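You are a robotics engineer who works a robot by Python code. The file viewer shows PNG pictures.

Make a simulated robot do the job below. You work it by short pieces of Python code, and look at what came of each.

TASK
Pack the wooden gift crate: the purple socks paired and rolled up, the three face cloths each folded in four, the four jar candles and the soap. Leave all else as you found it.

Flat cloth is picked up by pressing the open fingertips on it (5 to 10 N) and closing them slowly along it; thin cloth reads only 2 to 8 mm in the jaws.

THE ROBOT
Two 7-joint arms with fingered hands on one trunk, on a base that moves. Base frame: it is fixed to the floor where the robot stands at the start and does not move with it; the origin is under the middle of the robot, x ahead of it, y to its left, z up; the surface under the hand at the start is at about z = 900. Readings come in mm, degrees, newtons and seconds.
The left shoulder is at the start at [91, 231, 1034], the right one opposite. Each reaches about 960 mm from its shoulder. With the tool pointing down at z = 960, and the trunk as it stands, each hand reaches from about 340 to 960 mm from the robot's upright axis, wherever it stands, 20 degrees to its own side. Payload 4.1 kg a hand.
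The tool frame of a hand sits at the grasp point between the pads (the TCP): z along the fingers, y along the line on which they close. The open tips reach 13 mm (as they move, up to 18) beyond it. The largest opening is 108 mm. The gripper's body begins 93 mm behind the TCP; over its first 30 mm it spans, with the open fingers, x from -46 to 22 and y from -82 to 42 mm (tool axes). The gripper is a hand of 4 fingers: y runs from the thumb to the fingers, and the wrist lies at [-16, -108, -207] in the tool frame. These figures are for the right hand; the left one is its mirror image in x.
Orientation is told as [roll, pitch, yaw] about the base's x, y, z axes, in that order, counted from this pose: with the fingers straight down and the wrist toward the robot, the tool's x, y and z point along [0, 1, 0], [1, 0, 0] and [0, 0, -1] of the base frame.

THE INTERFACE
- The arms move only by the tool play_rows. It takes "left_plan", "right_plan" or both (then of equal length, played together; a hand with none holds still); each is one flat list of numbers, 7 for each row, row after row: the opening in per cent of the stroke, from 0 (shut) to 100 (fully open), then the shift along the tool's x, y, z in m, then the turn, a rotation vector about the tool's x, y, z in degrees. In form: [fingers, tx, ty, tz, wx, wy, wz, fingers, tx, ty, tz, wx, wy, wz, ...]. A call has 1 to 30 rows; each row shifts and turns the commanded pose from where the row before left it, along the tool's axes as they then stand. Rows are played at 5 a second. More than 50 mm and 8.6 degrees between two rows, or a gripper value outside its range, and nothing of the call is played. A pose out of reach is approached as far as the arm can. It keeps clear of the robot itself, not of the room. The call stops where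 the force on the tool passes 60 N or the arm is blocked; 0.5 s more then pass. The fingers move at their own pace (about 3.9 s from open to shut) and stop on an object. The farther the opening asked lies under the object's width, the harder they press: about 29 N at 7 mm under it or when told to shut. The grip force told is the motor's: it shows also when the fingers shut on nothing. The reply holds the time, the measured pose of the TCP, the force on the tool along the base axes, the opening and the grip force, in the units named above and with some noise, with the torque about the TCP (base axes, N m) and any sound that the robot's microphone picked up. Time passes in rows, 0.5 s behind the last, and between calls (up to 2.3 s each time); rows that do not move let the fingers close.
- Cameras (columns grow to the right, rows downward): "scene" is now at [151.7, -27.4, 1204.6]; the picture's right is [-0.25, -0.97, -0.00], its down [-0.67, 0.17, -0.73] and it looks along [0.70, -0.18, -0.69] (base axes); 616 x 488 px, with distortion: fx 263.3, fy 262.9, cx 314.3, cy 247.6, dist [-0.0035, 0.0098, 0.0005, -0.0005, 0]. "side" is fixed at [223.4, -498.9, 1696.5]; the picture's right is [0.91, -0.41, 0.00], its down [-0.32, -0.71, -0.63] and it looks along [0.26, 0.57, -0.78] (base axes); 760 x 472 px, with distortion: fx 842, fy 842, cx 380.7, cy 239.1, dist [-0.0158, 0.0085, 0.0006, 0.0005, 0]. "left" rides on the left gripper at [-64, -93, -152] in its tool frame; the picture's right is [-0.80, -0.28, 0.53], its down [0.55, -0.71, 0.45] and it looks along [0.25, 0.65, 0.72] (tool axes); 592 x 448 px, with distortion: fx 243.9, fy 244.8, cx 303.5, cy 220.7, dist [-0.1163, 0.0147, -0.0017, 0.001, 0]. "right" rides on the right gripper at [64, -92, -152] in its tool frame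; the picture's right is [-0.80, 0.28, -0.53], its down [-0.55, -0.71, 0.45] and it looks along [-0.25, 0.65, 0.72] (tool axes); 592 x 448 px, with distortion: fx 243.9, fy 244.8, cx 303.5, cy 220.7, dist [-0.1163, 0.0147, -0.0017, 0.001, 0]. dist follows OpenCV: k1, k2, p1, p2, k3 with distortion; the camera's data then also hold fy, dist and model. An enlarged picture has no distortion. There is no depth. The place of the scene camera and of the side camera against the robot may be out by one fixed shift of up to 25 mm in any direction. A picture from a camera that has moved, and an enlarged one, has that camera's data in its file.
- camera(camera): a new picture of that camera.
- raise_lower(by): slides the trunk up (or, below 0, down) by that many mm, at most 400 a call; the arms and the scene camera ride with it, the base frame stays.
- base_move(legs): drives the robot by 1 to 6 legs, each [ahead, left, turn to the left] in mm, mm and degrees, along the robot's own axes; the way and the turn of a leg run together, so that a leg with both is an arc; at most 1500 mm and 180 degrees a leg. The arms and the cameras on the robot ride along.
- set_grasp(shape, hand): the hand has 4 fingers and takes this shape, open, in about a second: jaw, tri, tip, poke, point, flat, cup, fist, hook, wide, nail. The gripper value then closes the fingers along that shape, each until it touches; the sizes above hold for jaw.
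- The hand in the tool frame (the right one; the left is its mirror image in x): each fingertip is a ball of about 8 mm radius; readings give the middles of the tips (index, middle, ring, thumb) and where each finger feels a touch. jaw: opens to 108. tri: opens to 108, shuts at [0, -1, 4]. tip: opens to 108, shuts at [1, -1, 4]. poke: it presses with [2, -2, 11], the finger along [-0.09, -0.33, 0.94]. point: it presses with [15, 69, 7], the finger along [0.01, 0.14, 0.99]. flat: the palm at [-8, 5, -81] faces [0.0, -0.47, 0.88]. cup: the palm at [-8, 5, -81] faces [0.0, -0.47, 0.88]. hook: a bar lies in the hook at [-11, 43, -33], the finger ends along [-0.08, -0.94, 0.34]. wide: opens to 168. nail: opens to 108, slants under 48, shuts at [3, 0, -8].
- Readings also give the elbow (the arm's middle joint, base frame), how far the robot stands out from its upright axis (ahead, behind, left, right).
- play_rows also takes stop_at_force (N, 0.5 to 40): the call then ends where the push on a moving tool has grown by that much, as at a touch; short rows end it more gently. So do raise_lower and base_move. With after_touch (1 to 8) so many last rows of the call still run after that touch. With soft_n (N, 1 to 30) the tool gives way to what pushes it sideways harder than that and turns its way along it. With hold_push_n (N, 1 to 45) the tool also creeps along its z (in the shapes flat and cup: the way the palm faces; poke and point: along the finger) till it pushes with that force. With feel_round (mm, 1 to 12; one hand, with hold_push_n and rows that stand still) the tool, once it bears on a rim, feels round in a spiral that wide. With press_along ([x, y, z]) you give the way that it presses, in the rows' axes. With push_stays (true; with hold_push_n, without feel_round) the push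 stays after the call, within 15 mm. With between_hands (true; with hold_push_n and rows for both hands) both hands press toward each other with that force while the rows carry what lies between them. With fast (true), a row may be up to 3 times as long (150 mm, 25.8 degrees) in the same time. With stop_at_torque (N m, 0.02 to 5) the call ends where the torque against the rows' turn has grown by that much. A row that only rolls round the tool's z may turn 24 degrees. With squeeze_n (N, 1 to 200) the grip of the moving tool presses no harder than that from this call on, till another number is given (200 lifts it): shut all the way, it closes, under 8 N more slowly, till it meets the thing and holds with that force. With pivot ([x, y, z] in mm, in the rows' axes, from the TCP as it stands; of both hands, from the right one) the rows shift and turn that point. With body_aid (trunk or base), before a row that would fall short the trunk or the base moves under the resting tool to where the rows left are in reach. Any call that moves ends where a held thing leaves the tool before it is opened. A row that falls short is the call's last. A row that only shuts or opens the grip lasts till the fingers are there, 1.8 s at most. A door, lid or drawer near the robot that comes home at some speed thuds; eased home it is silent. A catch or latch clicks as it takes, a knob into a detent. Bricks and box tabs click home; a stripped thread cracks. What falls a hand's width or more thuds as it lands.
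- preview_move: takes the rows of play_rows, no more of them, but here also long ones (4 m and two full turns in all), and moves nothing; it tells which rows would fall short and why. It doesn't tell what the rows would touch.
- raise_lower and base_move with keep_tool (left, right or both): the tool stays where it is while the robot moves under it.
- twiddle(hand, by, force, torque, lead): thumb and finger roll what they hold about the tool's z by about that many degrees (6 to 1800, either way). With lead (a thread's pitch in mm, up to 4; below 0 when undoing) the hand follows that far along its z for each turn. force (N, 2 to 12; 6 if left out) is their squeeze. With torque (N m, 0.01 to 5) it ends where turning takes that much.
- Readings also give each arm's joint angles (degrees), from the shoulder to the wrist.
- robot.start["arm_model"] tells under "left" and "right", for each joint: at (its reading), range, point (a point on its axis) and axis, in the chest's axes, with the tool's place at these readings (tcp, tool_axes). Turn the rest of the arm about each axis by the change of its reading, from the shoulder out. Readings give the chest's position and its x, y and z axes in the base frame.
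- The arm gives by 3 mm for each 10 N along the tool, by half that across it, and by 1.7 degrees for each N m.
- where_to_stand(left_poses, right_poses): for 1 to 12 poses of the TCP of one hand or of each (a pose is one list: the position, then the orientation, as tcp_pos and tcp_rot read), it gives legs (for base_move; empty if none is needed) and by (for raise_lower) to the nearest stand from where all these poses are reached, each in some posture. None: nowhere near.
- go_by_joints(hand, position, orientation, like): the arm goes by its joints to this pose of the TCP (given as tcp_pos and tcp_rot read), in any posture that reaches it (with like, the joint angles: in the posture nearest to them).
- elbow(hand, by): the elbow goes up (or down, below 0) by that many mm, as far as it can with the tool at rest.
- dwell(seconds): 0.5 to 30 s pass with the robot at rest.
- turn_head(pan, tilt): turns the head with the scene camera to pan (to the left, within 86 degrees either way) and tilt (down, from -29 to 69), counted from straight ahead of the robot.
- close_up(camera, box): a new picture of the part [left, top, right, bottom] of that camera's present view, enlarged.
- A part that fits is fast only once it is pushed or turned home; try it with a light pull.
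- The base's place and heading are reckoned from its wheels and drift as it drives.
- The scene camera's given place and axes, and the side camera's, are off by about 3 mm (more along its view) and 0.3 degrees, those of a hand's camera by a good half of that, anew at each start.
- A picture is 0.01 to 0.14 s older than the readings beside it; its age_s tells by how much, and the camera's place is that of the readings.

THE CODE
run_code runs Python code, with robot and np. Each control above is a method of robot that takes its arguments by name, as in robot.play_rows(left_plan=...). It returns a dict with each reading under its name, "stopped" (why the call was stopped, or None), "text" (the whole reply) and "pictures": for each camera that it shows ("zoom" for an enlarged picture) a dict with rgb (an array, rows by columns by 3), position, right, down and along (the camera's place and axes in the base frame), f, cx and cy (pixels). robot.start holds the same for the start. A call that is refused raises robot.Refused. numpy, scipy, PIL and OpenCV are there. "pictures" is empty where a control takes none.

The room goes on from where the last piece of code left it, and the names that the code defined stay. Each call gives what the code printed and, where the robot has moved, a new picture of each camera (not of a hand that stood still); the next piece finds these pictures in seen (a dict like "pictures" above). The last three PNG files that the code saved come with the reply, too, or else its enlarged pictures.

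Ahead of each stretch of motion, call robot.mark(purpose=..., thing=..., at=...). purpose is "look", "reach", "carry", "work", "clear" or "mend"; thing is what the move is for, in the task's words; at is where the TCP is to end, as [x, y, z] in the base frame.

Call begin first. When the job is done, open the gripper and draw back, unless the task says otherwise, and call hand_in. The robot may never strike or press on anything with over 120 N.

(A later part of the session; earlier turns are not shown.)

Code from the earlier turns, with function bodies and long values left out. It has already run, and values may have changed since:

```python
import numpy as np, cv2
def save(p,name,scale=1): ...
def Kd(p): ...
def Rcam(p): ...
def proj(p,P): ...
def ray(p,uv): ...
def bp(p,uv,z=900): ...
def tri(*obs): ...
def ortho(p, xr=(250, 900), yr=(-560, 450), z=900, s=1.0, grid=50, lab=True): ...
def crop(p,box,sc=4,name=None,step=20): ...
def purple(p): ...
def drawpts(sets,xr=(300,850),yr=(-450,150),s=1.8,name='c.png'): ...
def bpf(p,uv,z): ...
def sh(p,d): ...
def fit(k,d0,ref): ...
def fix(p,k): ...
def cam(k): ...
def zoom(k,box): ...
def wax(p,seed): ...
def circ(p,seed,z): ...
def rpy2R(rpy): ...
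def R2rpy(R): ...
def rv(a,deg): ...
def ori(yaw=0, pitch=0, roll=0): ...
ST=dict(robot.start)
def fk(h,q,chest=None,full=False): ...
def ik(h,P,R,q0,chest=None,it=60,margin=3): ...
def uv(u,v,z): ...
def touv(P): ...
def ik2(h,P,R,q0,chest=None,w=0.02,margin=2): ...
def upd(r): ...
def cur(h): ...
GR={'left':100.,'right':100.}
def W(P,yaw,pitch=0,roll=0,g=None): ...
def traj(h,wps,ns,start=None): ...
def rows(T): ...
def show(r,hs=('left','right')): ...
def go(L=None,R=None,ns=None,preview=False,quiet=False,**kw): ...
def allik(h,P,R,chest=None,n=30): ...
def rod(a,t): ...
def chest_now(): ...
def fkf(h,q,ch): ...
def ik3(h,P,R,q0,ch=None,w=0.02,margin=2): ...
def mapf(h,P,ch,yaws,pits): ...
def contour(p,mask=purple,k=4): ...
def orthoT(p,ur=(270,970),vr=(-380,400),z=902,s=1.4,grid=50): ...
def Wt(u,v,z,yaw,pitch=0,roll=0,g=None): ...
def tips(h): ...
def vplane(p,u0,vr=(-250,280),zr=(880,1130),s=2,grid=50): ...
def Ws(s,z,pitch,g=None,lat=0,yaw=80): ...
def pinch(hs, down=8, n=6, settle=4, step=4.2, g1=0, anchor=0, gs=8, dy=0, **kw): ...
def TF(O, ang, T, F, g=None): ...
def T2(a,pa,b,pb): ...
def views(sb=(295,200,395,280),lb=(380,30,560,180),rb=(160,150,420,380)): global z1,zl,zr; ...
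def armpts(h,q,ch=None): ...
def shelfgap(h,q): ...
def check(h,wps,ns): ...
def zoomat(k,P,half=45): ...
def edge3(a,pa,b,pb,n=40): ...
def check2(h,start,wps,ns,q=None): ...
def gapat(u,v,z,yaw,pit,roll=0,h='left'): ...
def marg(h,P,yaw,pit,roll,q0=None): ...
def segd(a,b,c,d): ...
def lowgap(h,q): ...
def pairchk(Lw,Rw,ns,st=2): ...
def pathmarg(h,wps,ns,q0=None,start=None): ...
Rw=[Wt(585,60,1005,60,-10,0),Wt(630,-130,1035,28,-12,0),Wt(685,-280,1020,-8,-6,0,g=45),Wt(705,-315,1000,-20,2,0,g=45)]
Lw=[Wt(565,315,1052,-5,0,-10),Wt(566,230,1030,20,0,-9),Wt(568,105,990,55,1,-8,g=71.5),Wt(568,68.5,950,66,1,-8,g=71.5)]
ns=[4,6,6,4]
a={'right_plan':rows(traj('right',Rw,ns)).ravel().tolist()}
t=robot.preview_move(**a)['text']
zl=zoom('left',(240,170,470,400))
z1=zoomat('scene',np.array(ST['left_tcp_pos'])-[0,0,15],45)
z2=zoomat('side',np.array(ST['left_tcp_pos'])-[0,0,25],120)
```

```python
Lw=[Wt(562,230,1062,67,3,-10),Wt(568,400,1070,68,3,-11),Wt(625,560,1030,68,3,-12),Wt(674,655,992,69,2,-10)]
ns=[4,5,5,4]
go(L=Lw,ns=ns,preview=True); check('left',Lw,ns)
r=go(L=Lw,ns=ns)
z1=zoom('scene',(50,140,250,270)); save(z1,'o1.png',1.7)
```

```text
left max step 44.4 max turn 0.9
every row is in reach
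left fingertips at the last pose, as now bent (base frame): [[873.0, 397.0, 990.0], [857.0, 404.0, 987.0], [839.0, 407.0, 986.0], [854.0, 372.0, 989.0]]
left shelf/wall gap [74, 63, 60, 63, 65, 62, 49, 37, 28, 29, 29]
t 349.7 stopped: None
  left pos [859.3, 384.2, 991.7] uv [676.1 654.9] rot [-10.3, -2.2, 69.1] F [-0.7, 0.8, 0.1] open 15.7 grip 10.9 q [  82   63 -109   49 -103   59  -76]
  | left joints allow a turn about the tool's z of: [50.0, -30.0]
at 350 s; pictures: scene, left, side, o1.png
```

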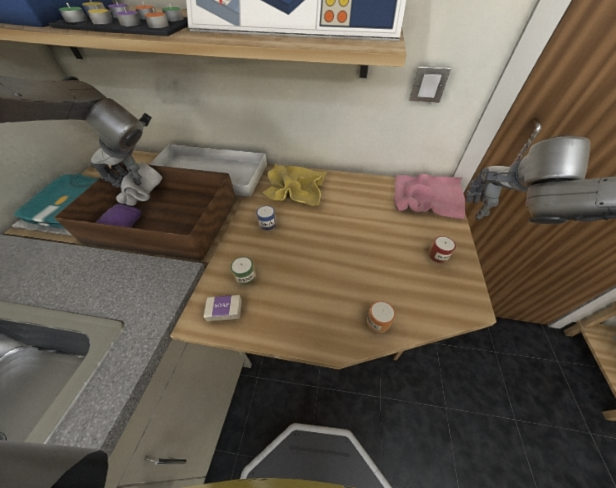

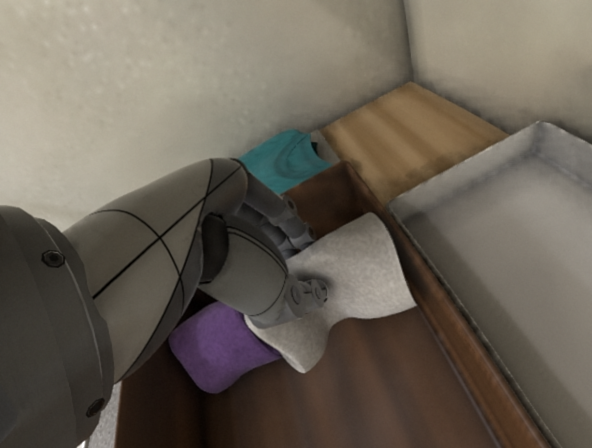

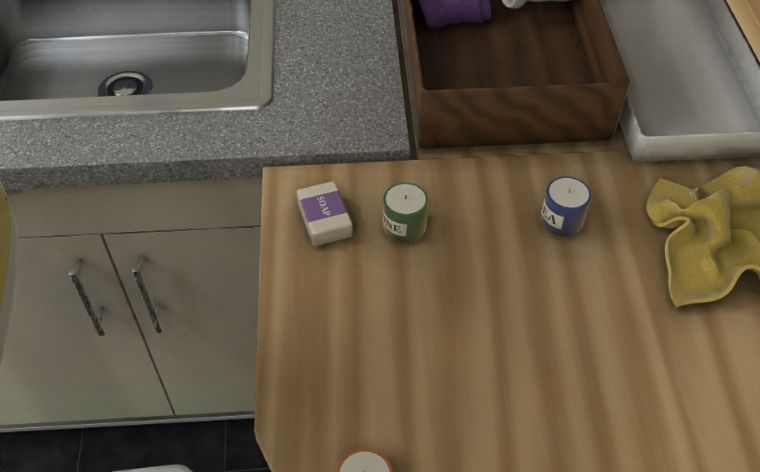

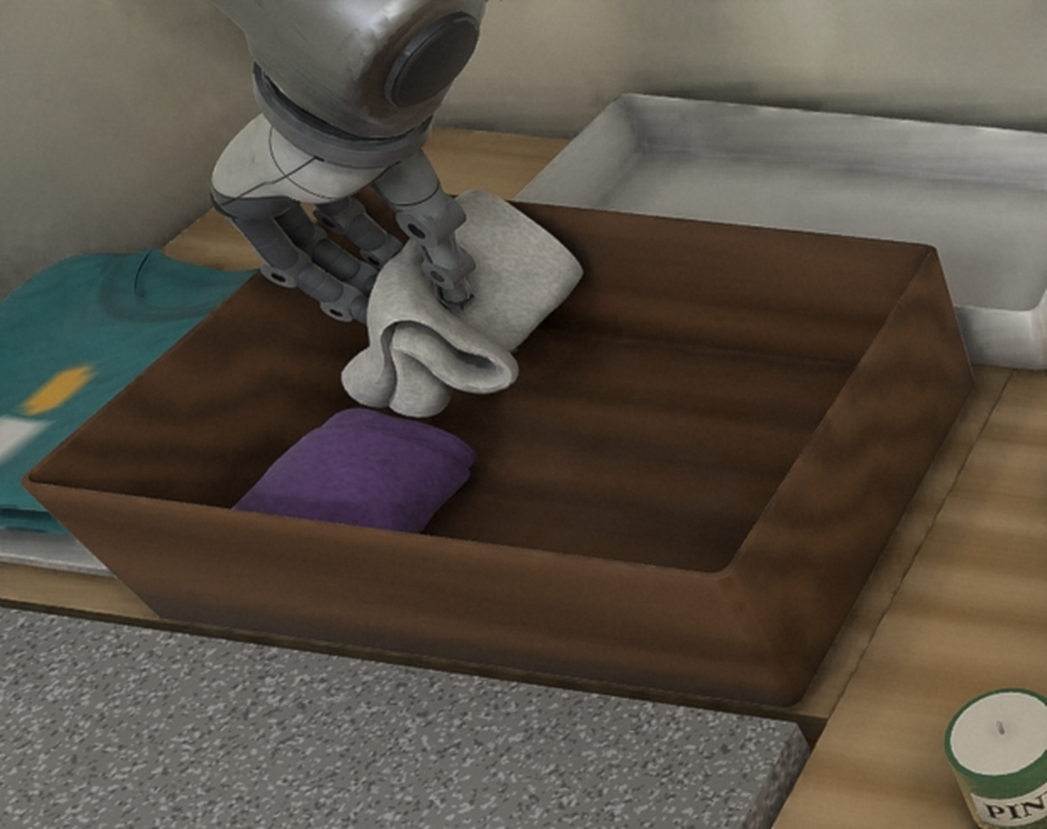

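```python
l=cam('left'); d=cam('side'); f=1.7
print('far corner',T2(z1,(583/f,270/f),l,(416,305)))
print('near end',T2(z1,(512/f,380/f),l,(303,373)))
print('rim far pts',[touv(bp(l,p,1000))[0].tolist() for p in [(345,160),(388,218),(450,295),(565,447)]])
print('rim far scene',[touv(bp(z1,(x/f,y/f),1000))[0].tolist() for x,y in [(520,202),(700,221),(933,247),(25,480),(725,574),(250,272)]])
print('socks',[touv(bp(z1,(x/f,y/f),935))[0].tolist() for x,y in [(345,410),(420,418),(474,450),(465,485)]], touv(bp(d,(490,17),925)))
```

```text
far corner ([734.1, 605.8, 965.1], [1.3, 1.3])
near end ([638.5, 597.2, 960.1], [1.2, 1.2])
rim far pts [[748.1, 737.4, 1000.0], [746.9, 657.2, 1000.0], [749.4, 591.6, 1000.0], [751.9, 515.5, 1000.0]]
rim far scene [[746.1, 637.2, 1000.0], [744.5, 523.9, 1000.0], [741.3, 382.0, 1000.0], [492.3, 742.2, 1000.0], [487.6, 383.7, 1000.0], [659.4, 747.4, 1000.0]]
socks [[625.1, 707.0, 935.0], [625.5, 660.6, 935.0], [605.7, 615.0, 935.0], [579.2, 603.9, 935.0]] [[614.4 620.1 925. ]]
at 350 s; pictures: none, as the robot has not moved
```

```python
Lw=[Wt(678,671,966,69,2,-9),Wt(678,661,946,69,1.5,-8),Wt(678,655,933,69,1.5,-8)]
r=go(L=Lw,ns=[3,3,3],stop_at_force=12)
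zl=zoom('left',(200,150,470,400)); save(zl,'o2.png',1.4)
z1=zoom('scene',(90,160,190,240)); save(z1,'o1.png',1.5)
```

```text
t 353.5 stopped: None
  left pos [860.7, 383.2, 935.4] uv [677.7 654.5] rot [-7.9, -1.5, 69.0] F [1.0, -0.7, 6.8] open 15.7 grip 11.4 q [  76   57 -107   39 -101   57  -80]
  | left joints allow a turn about the tool's z of: [50.0, -20.0]
at 353 s; pictures: scene, left, side, o2.png, o1.png
```

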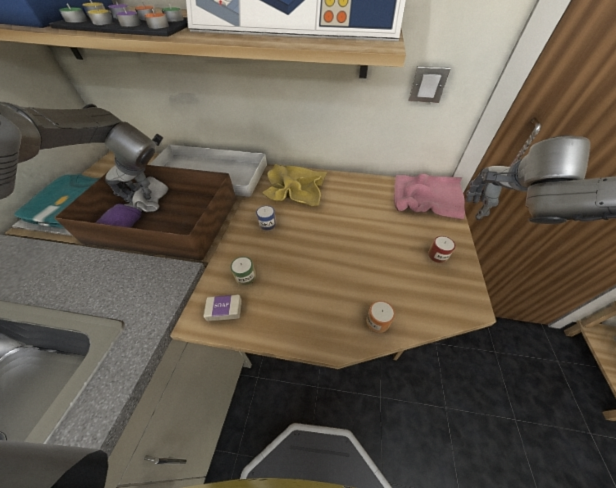

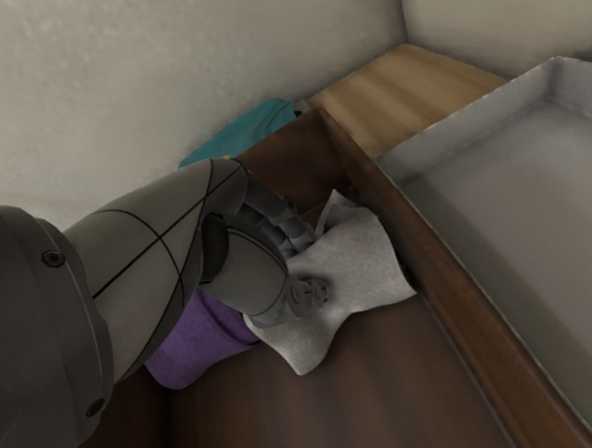

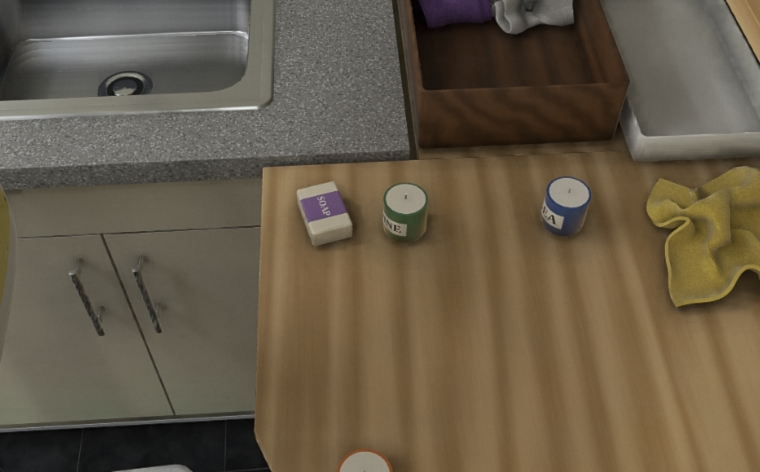

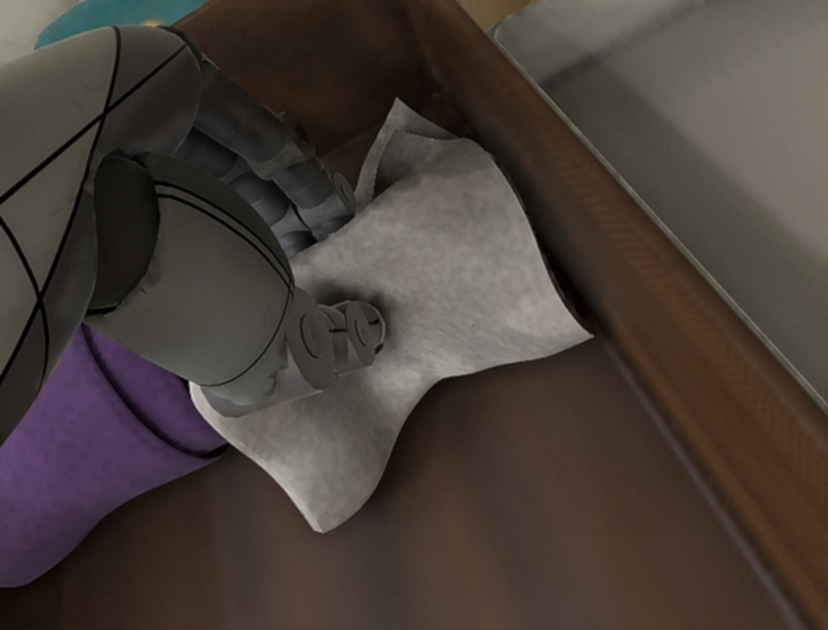

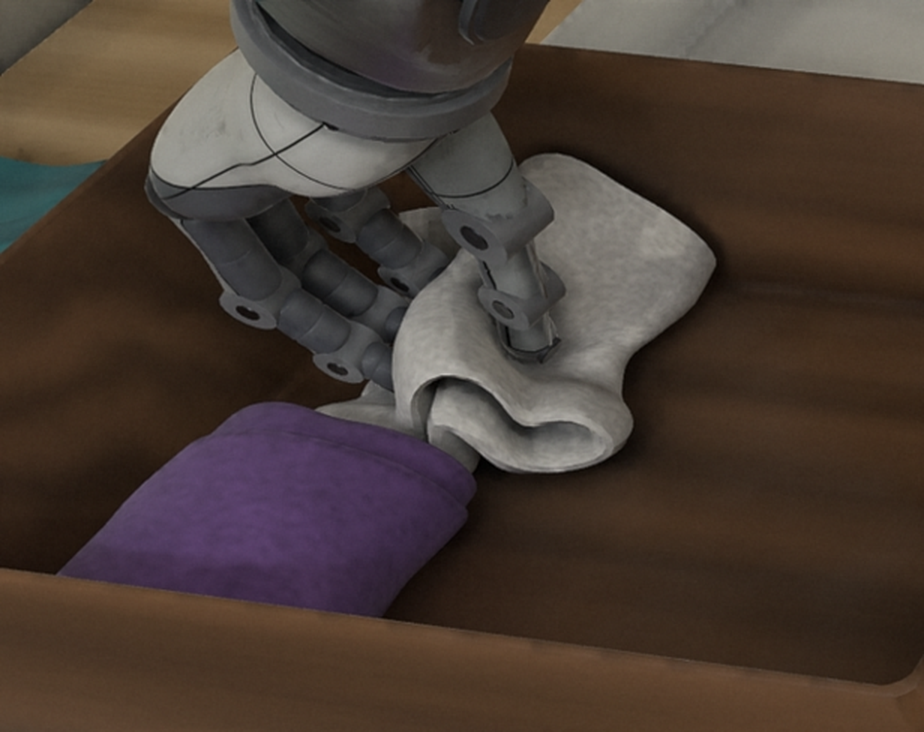

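```python
robot.mark(purpose='clear',thing='white face cloth',at=uv(670,650,990).tolist())
plan=[[g,0,0,0,0,0,0] for g in np.linspace(20,68,10)]+[[68,0,0,0,0,0,0]]
r=upd(robot.play_rows(left_plan=np.array(plan,float).ravel().tolist(),hold_push_n=3)); GR['left']=68; show(r,('left',))
r=go(L=[Wt(676,654,965,69,2,-8),Wt(655,600,1015,66,3,-10)],ns=[3,3])
zl=zoom('left',(180,100,480,400)); save(zl,'o2.png',1.4)
z1=zoom('scene',(90,160,190,240)); save(z1,'o1.png',1.5)
```

```text
t 357.2 stopped: None
  left pos [860.4, 384.2, 933.4] uv [677.1 655.3] rot [-7.8, -1.5, 69.0] F [0.6, -1.2, 1.7] open 58.1 grip 5.6 q [  76   57 -107   40 -101   57  -80]
  | left_mean force: [0.59, -1.57, 2.75] | right_mean force: [0.01, 1.7, -2.01] | left joints allow a turn about the tool's z of: [50.0, -20.0]
t 358.6 stopped: stopped in row 4 (left hand): the held thing left the tool; the commanded pose is now the measured one
  left pos [856.0, 379.4, 970.6] uv [674.6 649.3] rot [-8.3, -2.1, 68.4] F [-0.2, 0.8, -0.3] open 67.3 grip 0.0 q [  80   61 -108   46 -103   59  -78]
  | left joints allow a turn about the tool's z of: [50.0, -30.0] | stopped in row 4 (left hand): the held thing left the tool; the commanded pose is now the measured one
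at 359 s; pictures: scene, left, side, o2.png, o1.png
```

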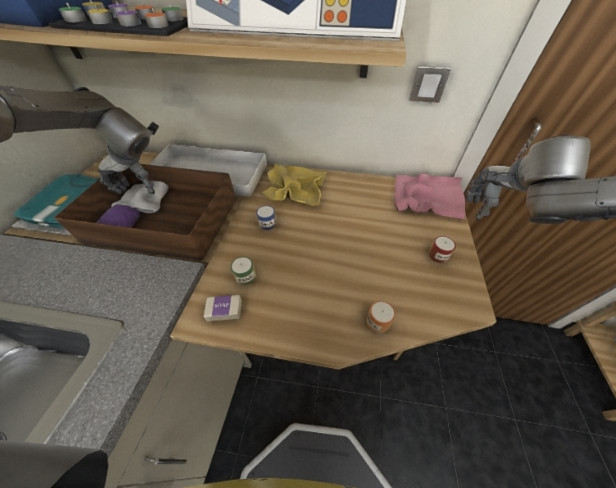

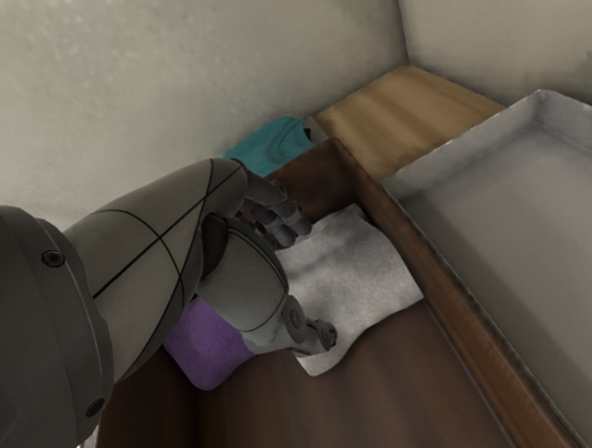

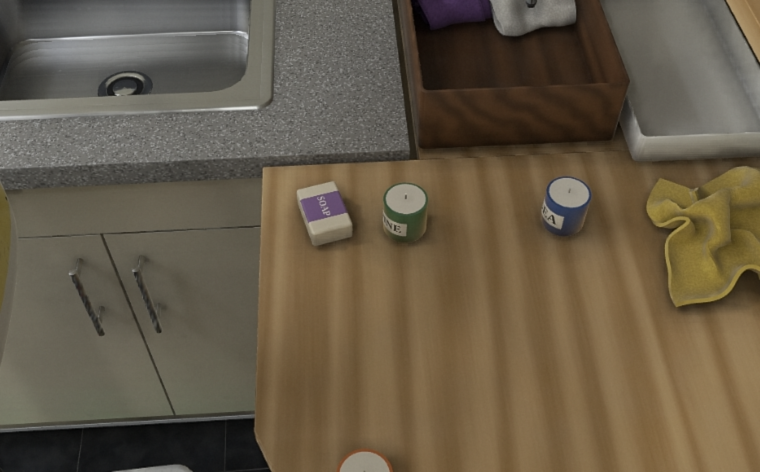

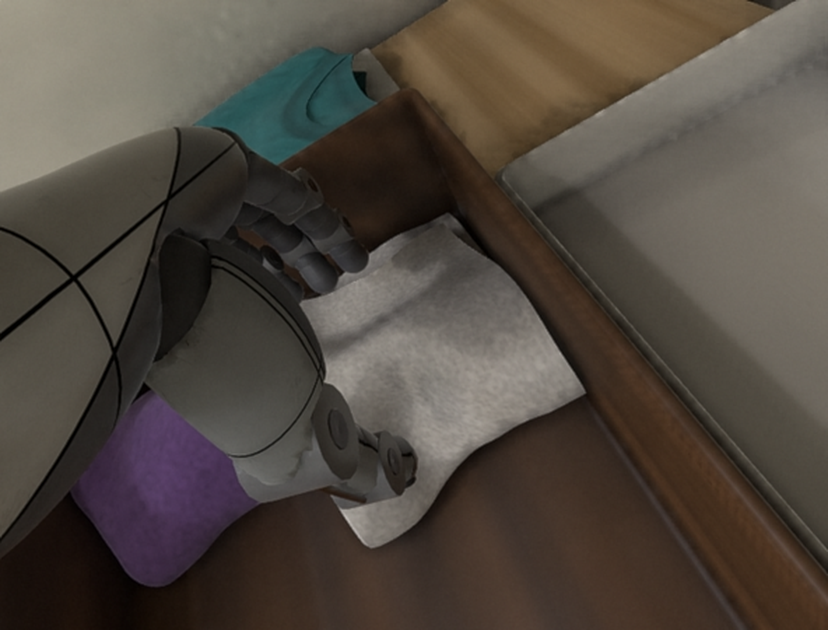

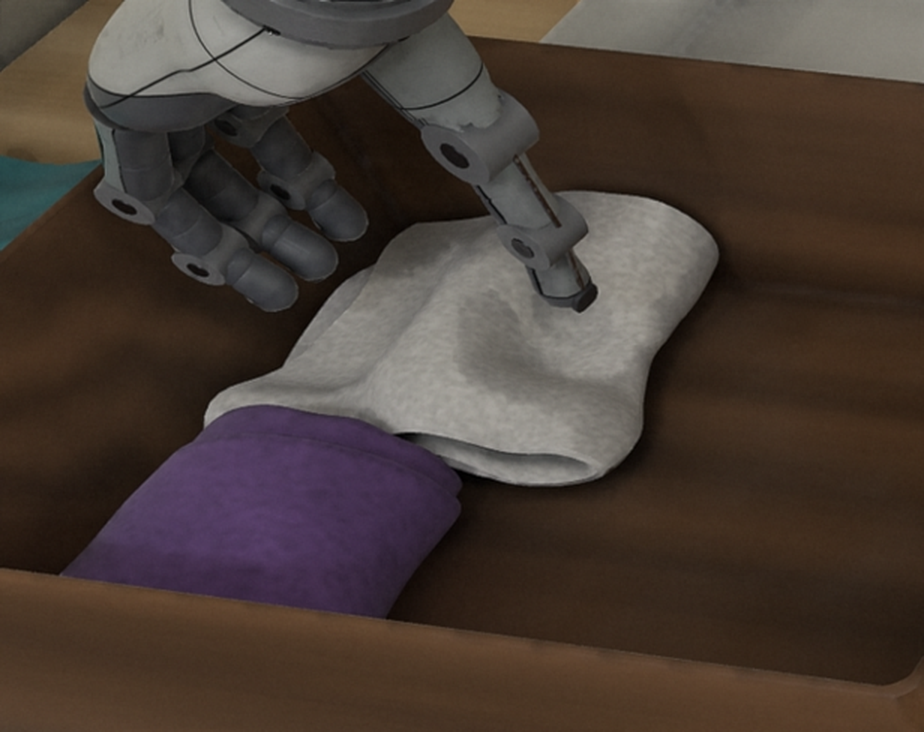

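```python
z2=zoom('side',(470,0,610,60)); save(z2,'o3.png',1.5)
f=1.5; g=1.4
print('far-right',T2(z1,(717/f,258/f),zl,(585/g,393/g)))
print('near-right',T2(z1,(606/f,476/f),zl,(370/g,547/g)))
print('far-left',T2(z1,(413/f,224/f),zl,(452/g,214/g)))
print('ridge',T2(z1,(570/f,191/f),zl,(505/g,272/g)))
print('near-left',touv(bp(z1,(205/f,420/f),925)),'left edge',touv(bp(z1,(300/f,340/f),920)))
zl2=zoom('left',(270,190,440,390)); save(zl2,'o2.png',1.5)
```

```text
far-right ([741.0, 608.4, 918.9], [2.4, 2.4])
near-right ([631.9, 592.8, 913.1], [1.4, 1.4])
far-left ([739.3, 726.7, 919.6], [2.4, 2.4])
ridge ([742.1, 659.4, 940.9], [0.9, 0.9])
near-left [[624.9 729.6 925. ]] left edge [[673.  730.2 920. ]]
at 359 s; pictures: o3.png, o2.png
```

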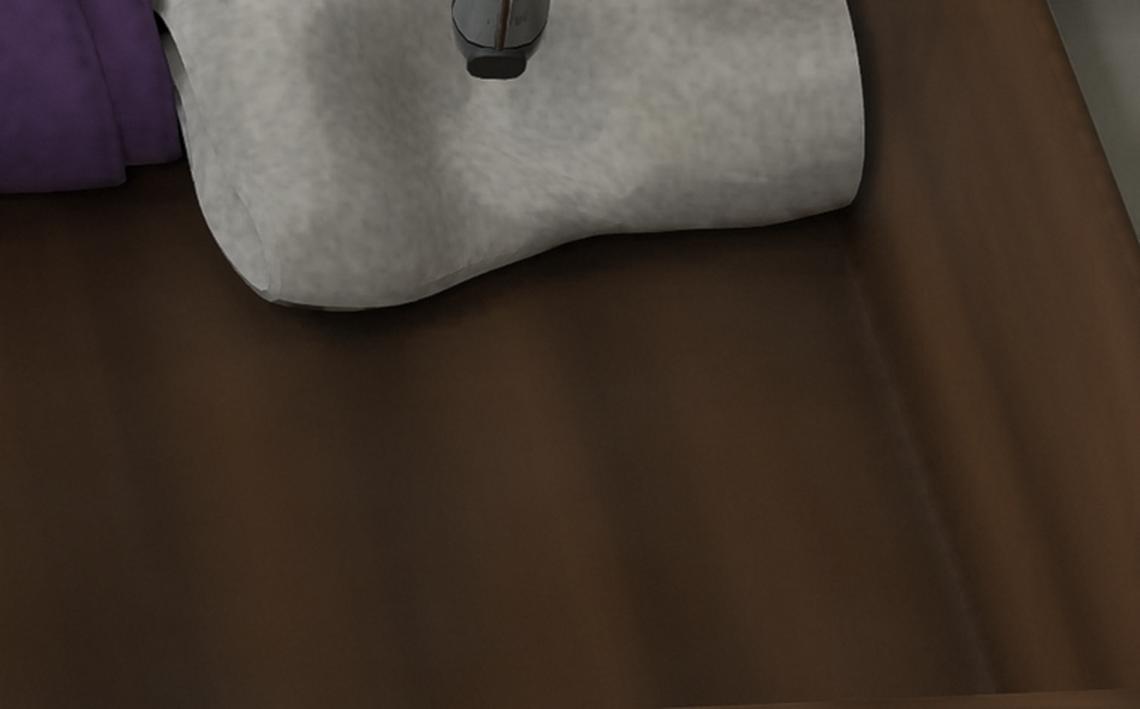

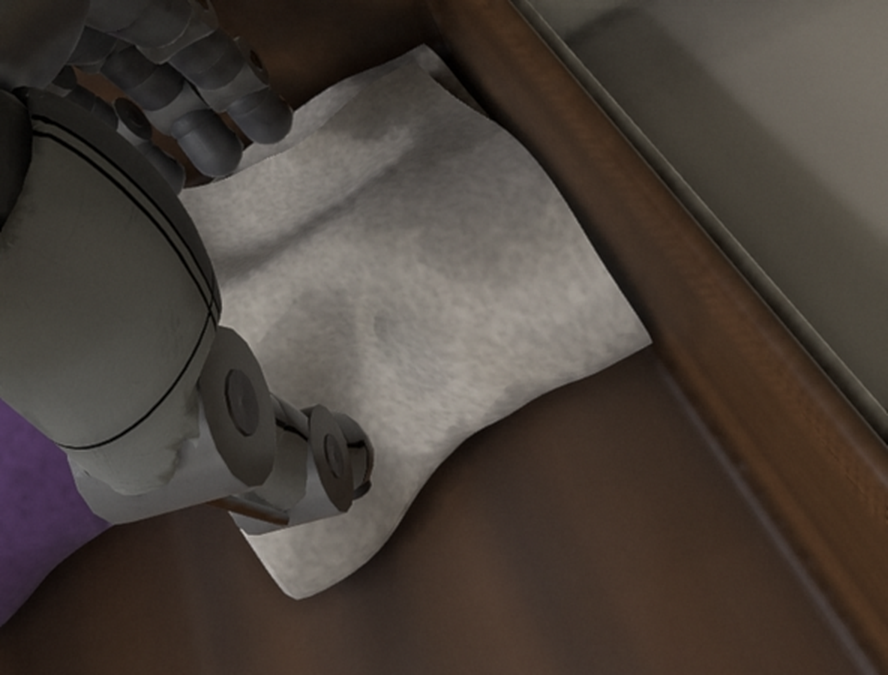

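```python
ya=zoom('scene',(255,155,335,215)); crop(ya,(0,0,616,488),1.7,'o1.png',50)
yb=zoom('side',(630,150,760,320)); crop(yb,(0,0,760,472),1.5,'o2.png',50)
```

```text
at 359 s; pictures: o1.png, o2.png
```

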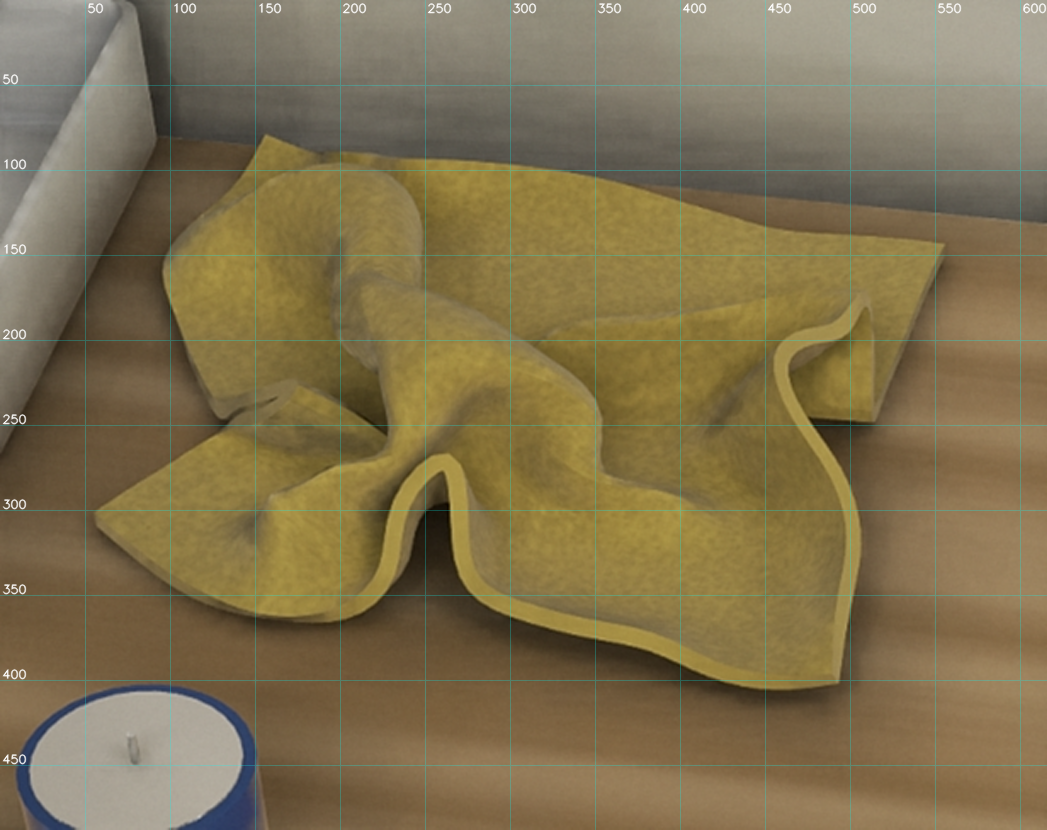

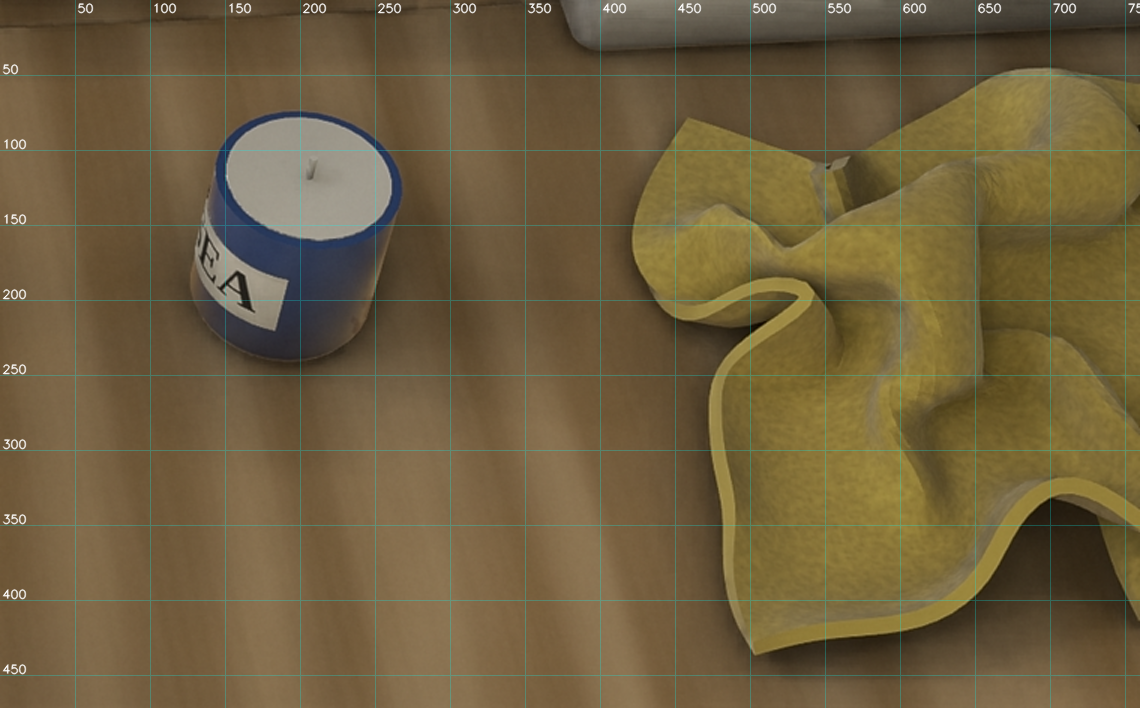

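```python
pa=zoom('scene',(388,165,472,228)); crop(pa,(0,0,616,488),1.7,'o1.png',50)
pb=zoom('right',(120,90,350,280)); crop(pb,(0,0,592,448),1.8,'o2.png',50)
```

```text
at 359 s; pictures: o1.png, o2.png
```

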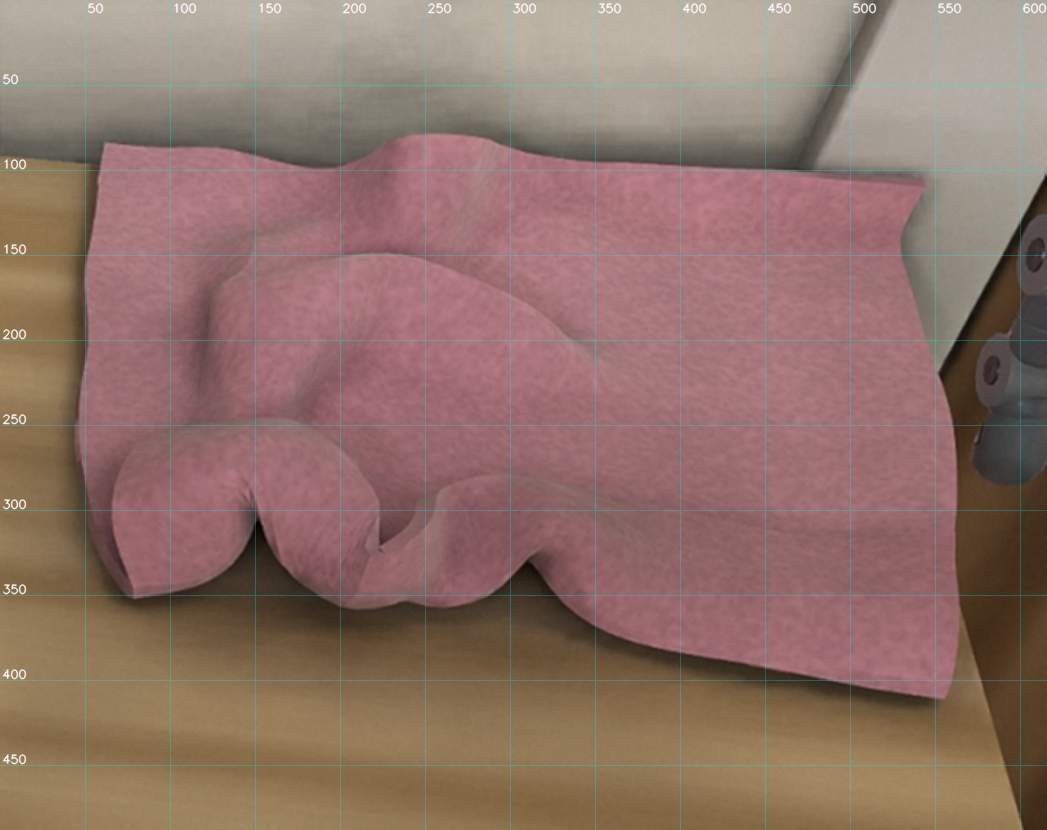

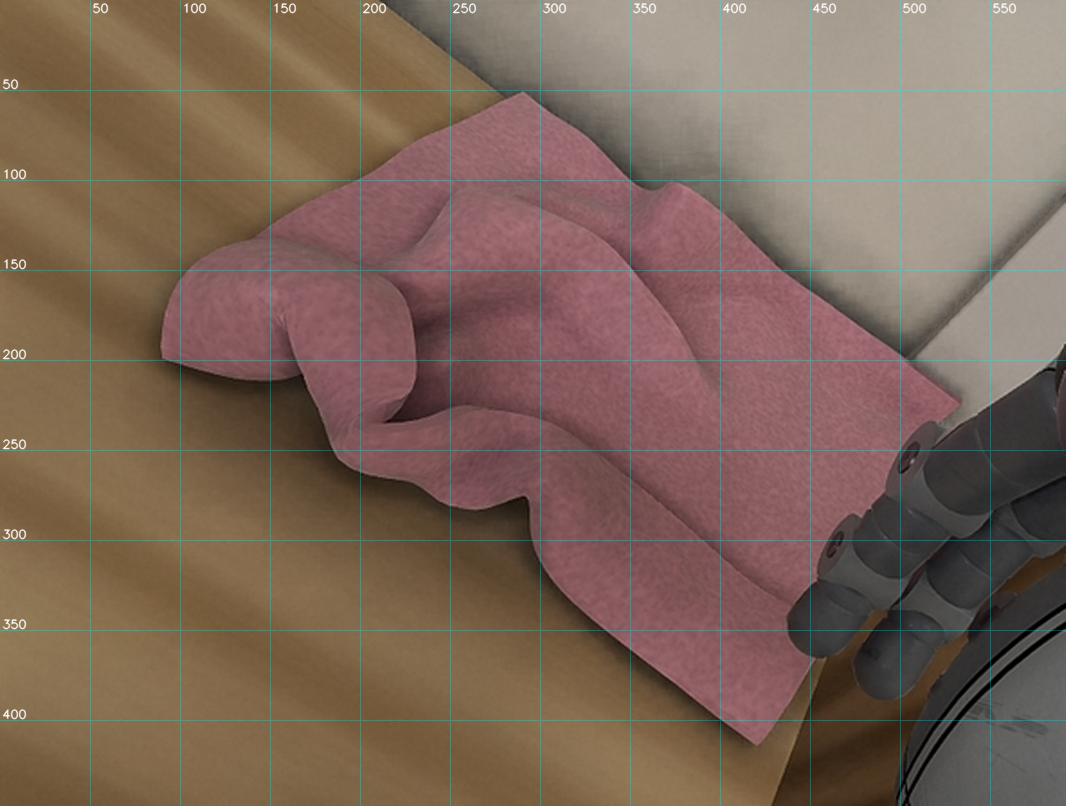

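```python
print('NL',T2(ya,(56,303),yb,(459,79)),'NR',T2(ya,(493,400),yb,(503,435)))
E=edge3(ya,[(56,305),(100,340),(150,360),(200,363),(225,335),(232,295),(262,270),(272,320),(300,357),(380,378),(440,398),(493,401)],yb,[(459,79),(437,112),(422,160),(440,198),(465,209),(510,188),(538,195),(500,228),(478,270),(484,340),(487,395),(503,435)])
print(E, np.linalg.norm(np.diff(E,axis=0),axis=1).sum())
E=edge3(ya,[(493,400),(499,350),(502,310),(480,260),(460,220),(480,198)],yb,[(503,432),(560,420),(625,408),(660,370),(690,328),(730,328)]); print(E[::2])
print('left edge kink',T2(ya,(133,247),yb,(540,110)))
```

```text
NL ([782.4, 304.0, 904.6], [0.6, 0.6]) NR ([741.2, 106.6, 912.1], [0.4, 0.4])
[[782.7 304.5 903.6]
 [771.9 292.  903.5]
 [763.2 279.1 903.6]
 [755.3 265.1 904.1]
 [750.  251.6 907.2]
 [751.7 238.8 905.9]
 [759.4 233.1 901. ]
 [765.4 225.1 910. ]
 [771.9 223.6 920.6]
 [782.2 221.4 924.1]
 [780.6 209.9 935. ]
 [776.4 207.7 928.9]
 [767.4 204.4 920.8]
 [760.5 198.4 915.8]
 [755.1 188.9 911.9]
 [752.2 177.4 911.8]
 [749.4 164.1 912.4]
 [746.8 151.6 912. ]
 [744.1 139.8 910.2]
 [741.3 127.7 910.4]
 [739.3 115.6 912.8]
 [741.3 106.8 911.7]] 266.51999989218365
[[740.8 106.9 913.1]
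 [750.7 107.1 916. ]
 [761.  107.8 917.6]
 [772.1 108.5 918.5]
 [783.4 109.5 918.9]
 [792.  111.  921.7]
 [798.3 115.6 926.9]
 [804.7 121.5 931.7]
 [809.2 127.4 938.2]
 [816.5 132.1 940.9]
 [828.4 133.6 937.8]
 [827.3 125.7 947.8]]
left edge kink ([807.2, 273.6, 917.5], [2.3, 2.3])
at 359 s; pictures: none, as the robot has not moved
```

```python
for ro in (0,-10,-20):
    print('roll',ro,[[(yaw,pi,marg('left',uv(775,283,914),yaw,pi,ro)[0]) for yaw in (-30,-40,-50,-60)] for pi in (5,12)])
for ro in (0,10,20):
    print('R roll',ro,[[(yaw,pi,marg('right',uv(757,126,914),yaw,pi,ro)[0]) for yaw in (-40,-25,-10,10)] for pi in (5,12)])
o=orthoT(yb,(720,850),(200,330),904,6,grid=10); o2=orthoT(ya,(720,850),(200,330),904,6,grid=10)
save(np.hstack([o,o2]),'o1.png')
```

```text
roll 0 [[(-30, 5, 6), (-40, 5, -99), (-50, 5, -99), (-60, 5, -99)], [(-30, 12, 25), (-40, 12, -99), (-50, 12, -99), (-60, 12, 12)]]
roll -10 [[(-30, 5, -99), (-40, 5, -99), (-50, 5, -99), (-60, 5, -99)], [(-30, 12, -99), (-40, 12, -99), (-50, 12, -99), (-60, 12, 11)]]
roll -20 [[(-30, 5, -99), (-40, 5, -99), (-50, 5, -99), (-60, 5, -99)], [(-30, 12, -99), (-40, 12, -99), (-50, 12, -99), (-60, 12, -99)]]
R roll 0 [[(-40, 5, 22), (-25, 5, 29), (-10, 5, 33), (10, 5, 37)], [(-40, 12, 22), (-25, 12, 29), (-10, 12, 34), (10, 12, 39)]]
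R roll 10 [[(-40, 5, 28), (-25, 5, 33), (-10, 5, 36), (10, 5, 39)], [(-40, 12, 28), (-25, 12, 33), (-10, 12, 37), (10, 12, 41)]]
R roll 20 [[(-40, 5, 32), (-25, 5, 36), (-10, 5, 38), (10, 5, 39)], [(-40, 12, 32), (-25, 12, 35), (-10, 12, 38), (10, 12, 42)]]
at 359 s; pictures: o1.png
```

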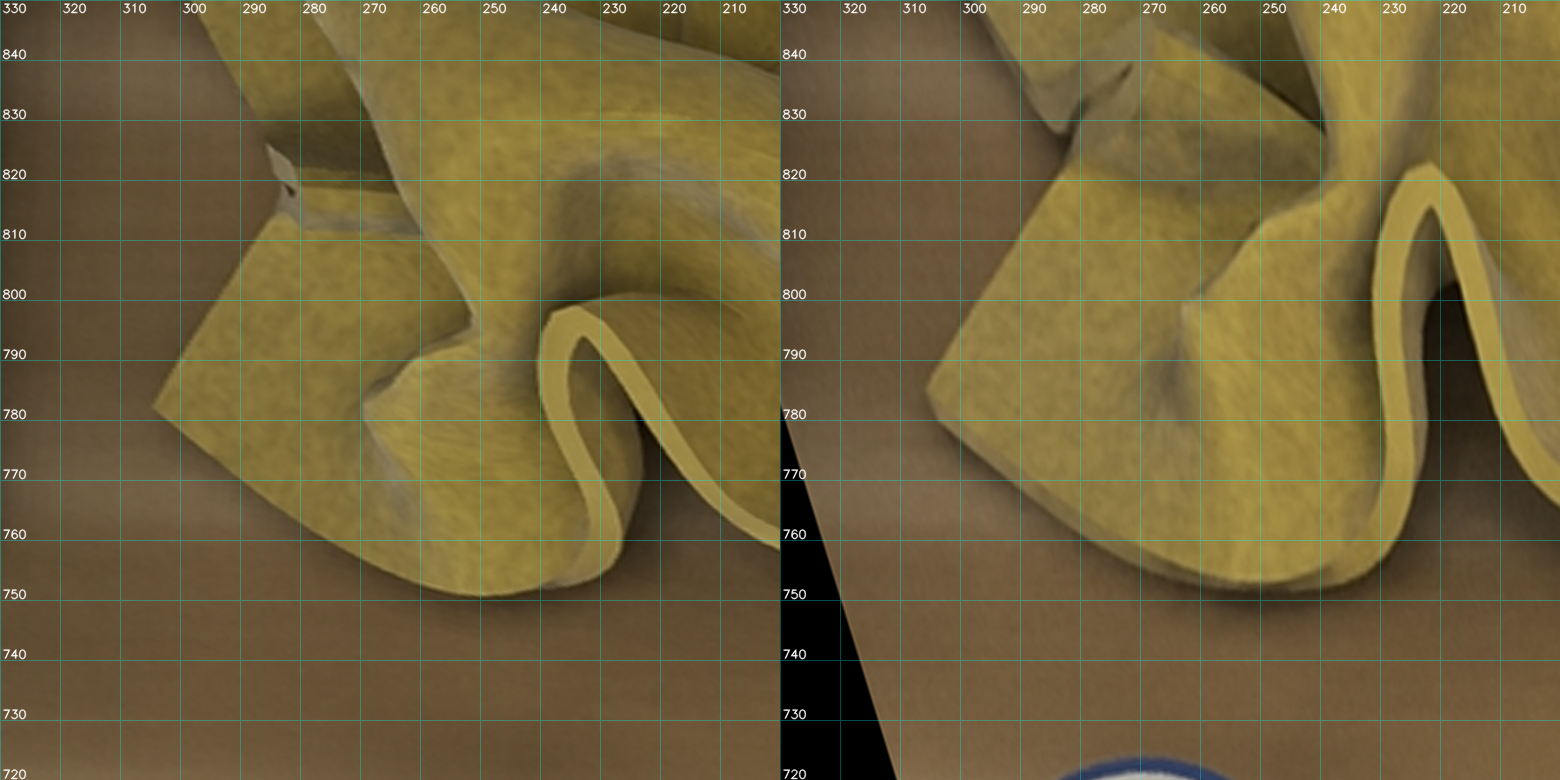

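```python
Lw=[Wt(655,570,1010,62,5,-10,g=50),Wt(645,420,1040,30,10,-8,g=35),Wt(715,305,1000,-8,10,-3,g=26),Wt(772,283,945,-25,7,0,g=25)]
Rw=[Wt(700,-240,1000,-19,4,2),Wt(700,-80,1000,-16,7,6,g=35),Wt(730,85,975,-13,9,10,g=28),Wt(750,123,945,-12,10,10,g=28)]
ns=[4,5,6,4]
go(L=Lw,R=Rw,ns=ns,preview=True); pairchk(Lw,Rw,ns,2)
def camgap(wl,wr):
    a=wl[:3]+ori(*wl[3:6])@np.array([-64,-93,-152]); b=wr[:3]+ori(*wr[3:6])@np.array([64,-92,-152]); return np.linalg.norm(a-b).round()
print(camgap(Lw[-1],Rw[-1]))
```

```text
left max step 34.2 max turn 7.6
right max step 34.7 max turn 1.3
every row is in reach
left fingertips at the last pose, as now bent (base frame): [[859.0, -23.0, 946.0], [866.0, -7.0, 946.0], [875.0, 9.0, 950.0], [785.0, 26.0, 937.0]]
right fingertips at the last pose, as now bent (base frame): [[779.0, -139.0, 947.0], [777.0, -157.0, 944.0], [772.0, -176.0, 946.0], [715.0, -138.0, 936.0]]
0 arms 327 | shelf 42 245 | low ('table', 145) ('berry', 126)
2 arms 327 | shelf 33 226 | low ('table', 160) ('berry', 119)
4 arms 326 | shelf 28 192 | low ('table', 181) ('berry', 113)
6 arms 326 | shelf 40 153 | low ('table', 194) ('berry', 114)
8 arms 326 | shelf 61 115 | low ('sea', 185) ('berry', 133)
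10 arms 312 | shelf 62 92 | low ('sea', 166) ('spice', 150)
12 arms 239 | shelf 51 87 | low ('sea', 142) ('spice', 144)
14 arms 165 | shelf 39 91 | low ('sea', 118) ('table', 147)
16 arms 122 | shelf 36 98 | low ('sea', 94) ('table', 133)
18 arms 98 | shelf 64 112 | low ('sea', 68) ('table', 114)
19 arms 95 | shelf 72 115 | low ('sea', 65) ('table', 110)
91.0
at 359 s; pictures: scene, side
```

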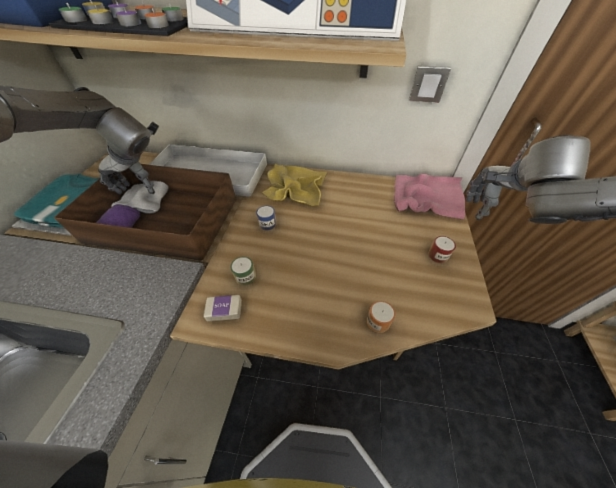

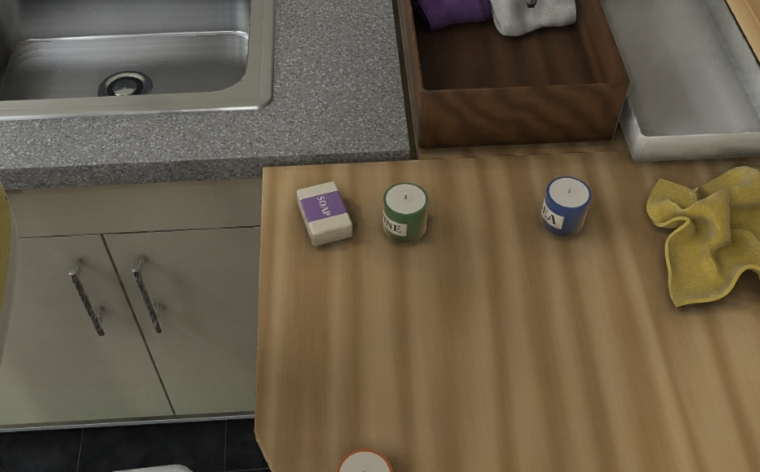

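```python
def _rim():
    c=[(488,382),(746,382),(748,744),(490,744),(488,382)]; P=[]
    for a,b in zip(c[:-1],c[1:]):
        for t in np.linspace(0,1,40): P.append(uv(a[0]+t*(b[0]-a[0]),a[1]+t*(b[1]-a[1]),1000))
    return np.array(P)
RIM=_rim()
def handcaps(h,w):
    R=ori(*w[3:6]); P=w[:3]; sx=1 if h=='right' else -1; hs=(16.5+1.07*w[6])/2
    L=[((9,hs,4),(12,hs*0.6+28,-45),11),((-28,hs,0),(-36,hs*0.6+28,-45),11),((12,hs*0.6+28,-45),(10,30,-92),13),((-36,hs*0.6+28,-45),(-36,30,-92),13),
       ((0,-hs,2),(-5,-hs*0.5-38,-50),12),((-5,-hs*0.5-38,-50),(-12,-55,-105),24),((-12,10,-108),(-12,-50,-115),33),((64,-92,-152),(64,-92,-152),26)]
    return [(P+R@(np.array(a)*[sx,1,1]),P+R@(np.array(b)*[sx,1,1]),r) for a,b,r in L]
def rimchk(wps,ns,st=1,start=None,q0=None):
    T=traj('left',wps,ns,start=start); q=np.array(ST['left_joint angles'] if q0 is None else q0,float); out=[]
    for w in T[::st]:
        q,_,_=ik3('left',w[:3],ori(*w[3:6]),q,w=0.05); g=1e9
        for a,b,rad in armpts('left',q)+handcaps('left',w):
            P=a+np.linspace(0,1,14)[:,None]*(b-a); g=min(g,np.linalg.norm(P[:,None]-RIM[None],axis=2).min()-rad)
        out.append(int(g))
    print('rim gap',out)
rimchk(Lw+[Wt(778,282,913,-26,6,0)],ns+[3])
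robot.mark(purpose='reach',thing='yellow face cloth',at=uv(778,282,914).tolist())
r=go(L=Lw,R=Rw,ns=ns)
print(tips('left'),tips('right'))
z1=zoomat('scene',uv(780,205,915),55); save(z1,'o1.png',1.5)
zl=zoom('left',(250,170,450,330)); save(zl,'o2.png',1.4)
zr=zoom('right',(150,170,350,330)); save(zr,'o3.png',1.4)
```

```text
rim gap [29, 38, 58, 62, 67, 72, 76, 62, 39, 25, 20, 23, 18, 13, 22, 33, 41, 55, 64, 62, 56, 49, 46]
t 363.8 stopped: None
  left pos [822.8, 3.0, 944.0] uv [772.2 284.2] rot [0.0, -7.0, -25.0] F [0.3, 0.3, -0.1] open 27.9 grip 0.0 q [  88   46 -118   61  -93   16 -138]
  right pos [746.5, -141.3, 944.7] uv [749.8 122.5] rot [9.9, -10.0, -11.9] F [-1.2, 2.9, 0.0] open 28.6 grip 0.0 q [  80   22 -101   75   30  -44  106]
  | left joints allow a turn about the tool's z of: [0.0, 0.0] | right joints allow a turn about the tool's z of: [70.0, -80.0]
[[792.5 273.4 942.3]
 [795.1 292.6 942.4]
 [796.7 309.4 946.3]
 [751.4 287.1 938.2]] [[771.5 135.4 945.7]
 [774.4 117.1 942.7]
 [778.5  99.  944.8]
 [727.2 117.6 938.3]]
at 364 s; pictures: scene, right, left, side, o1.png, o2.png, o3.png
```

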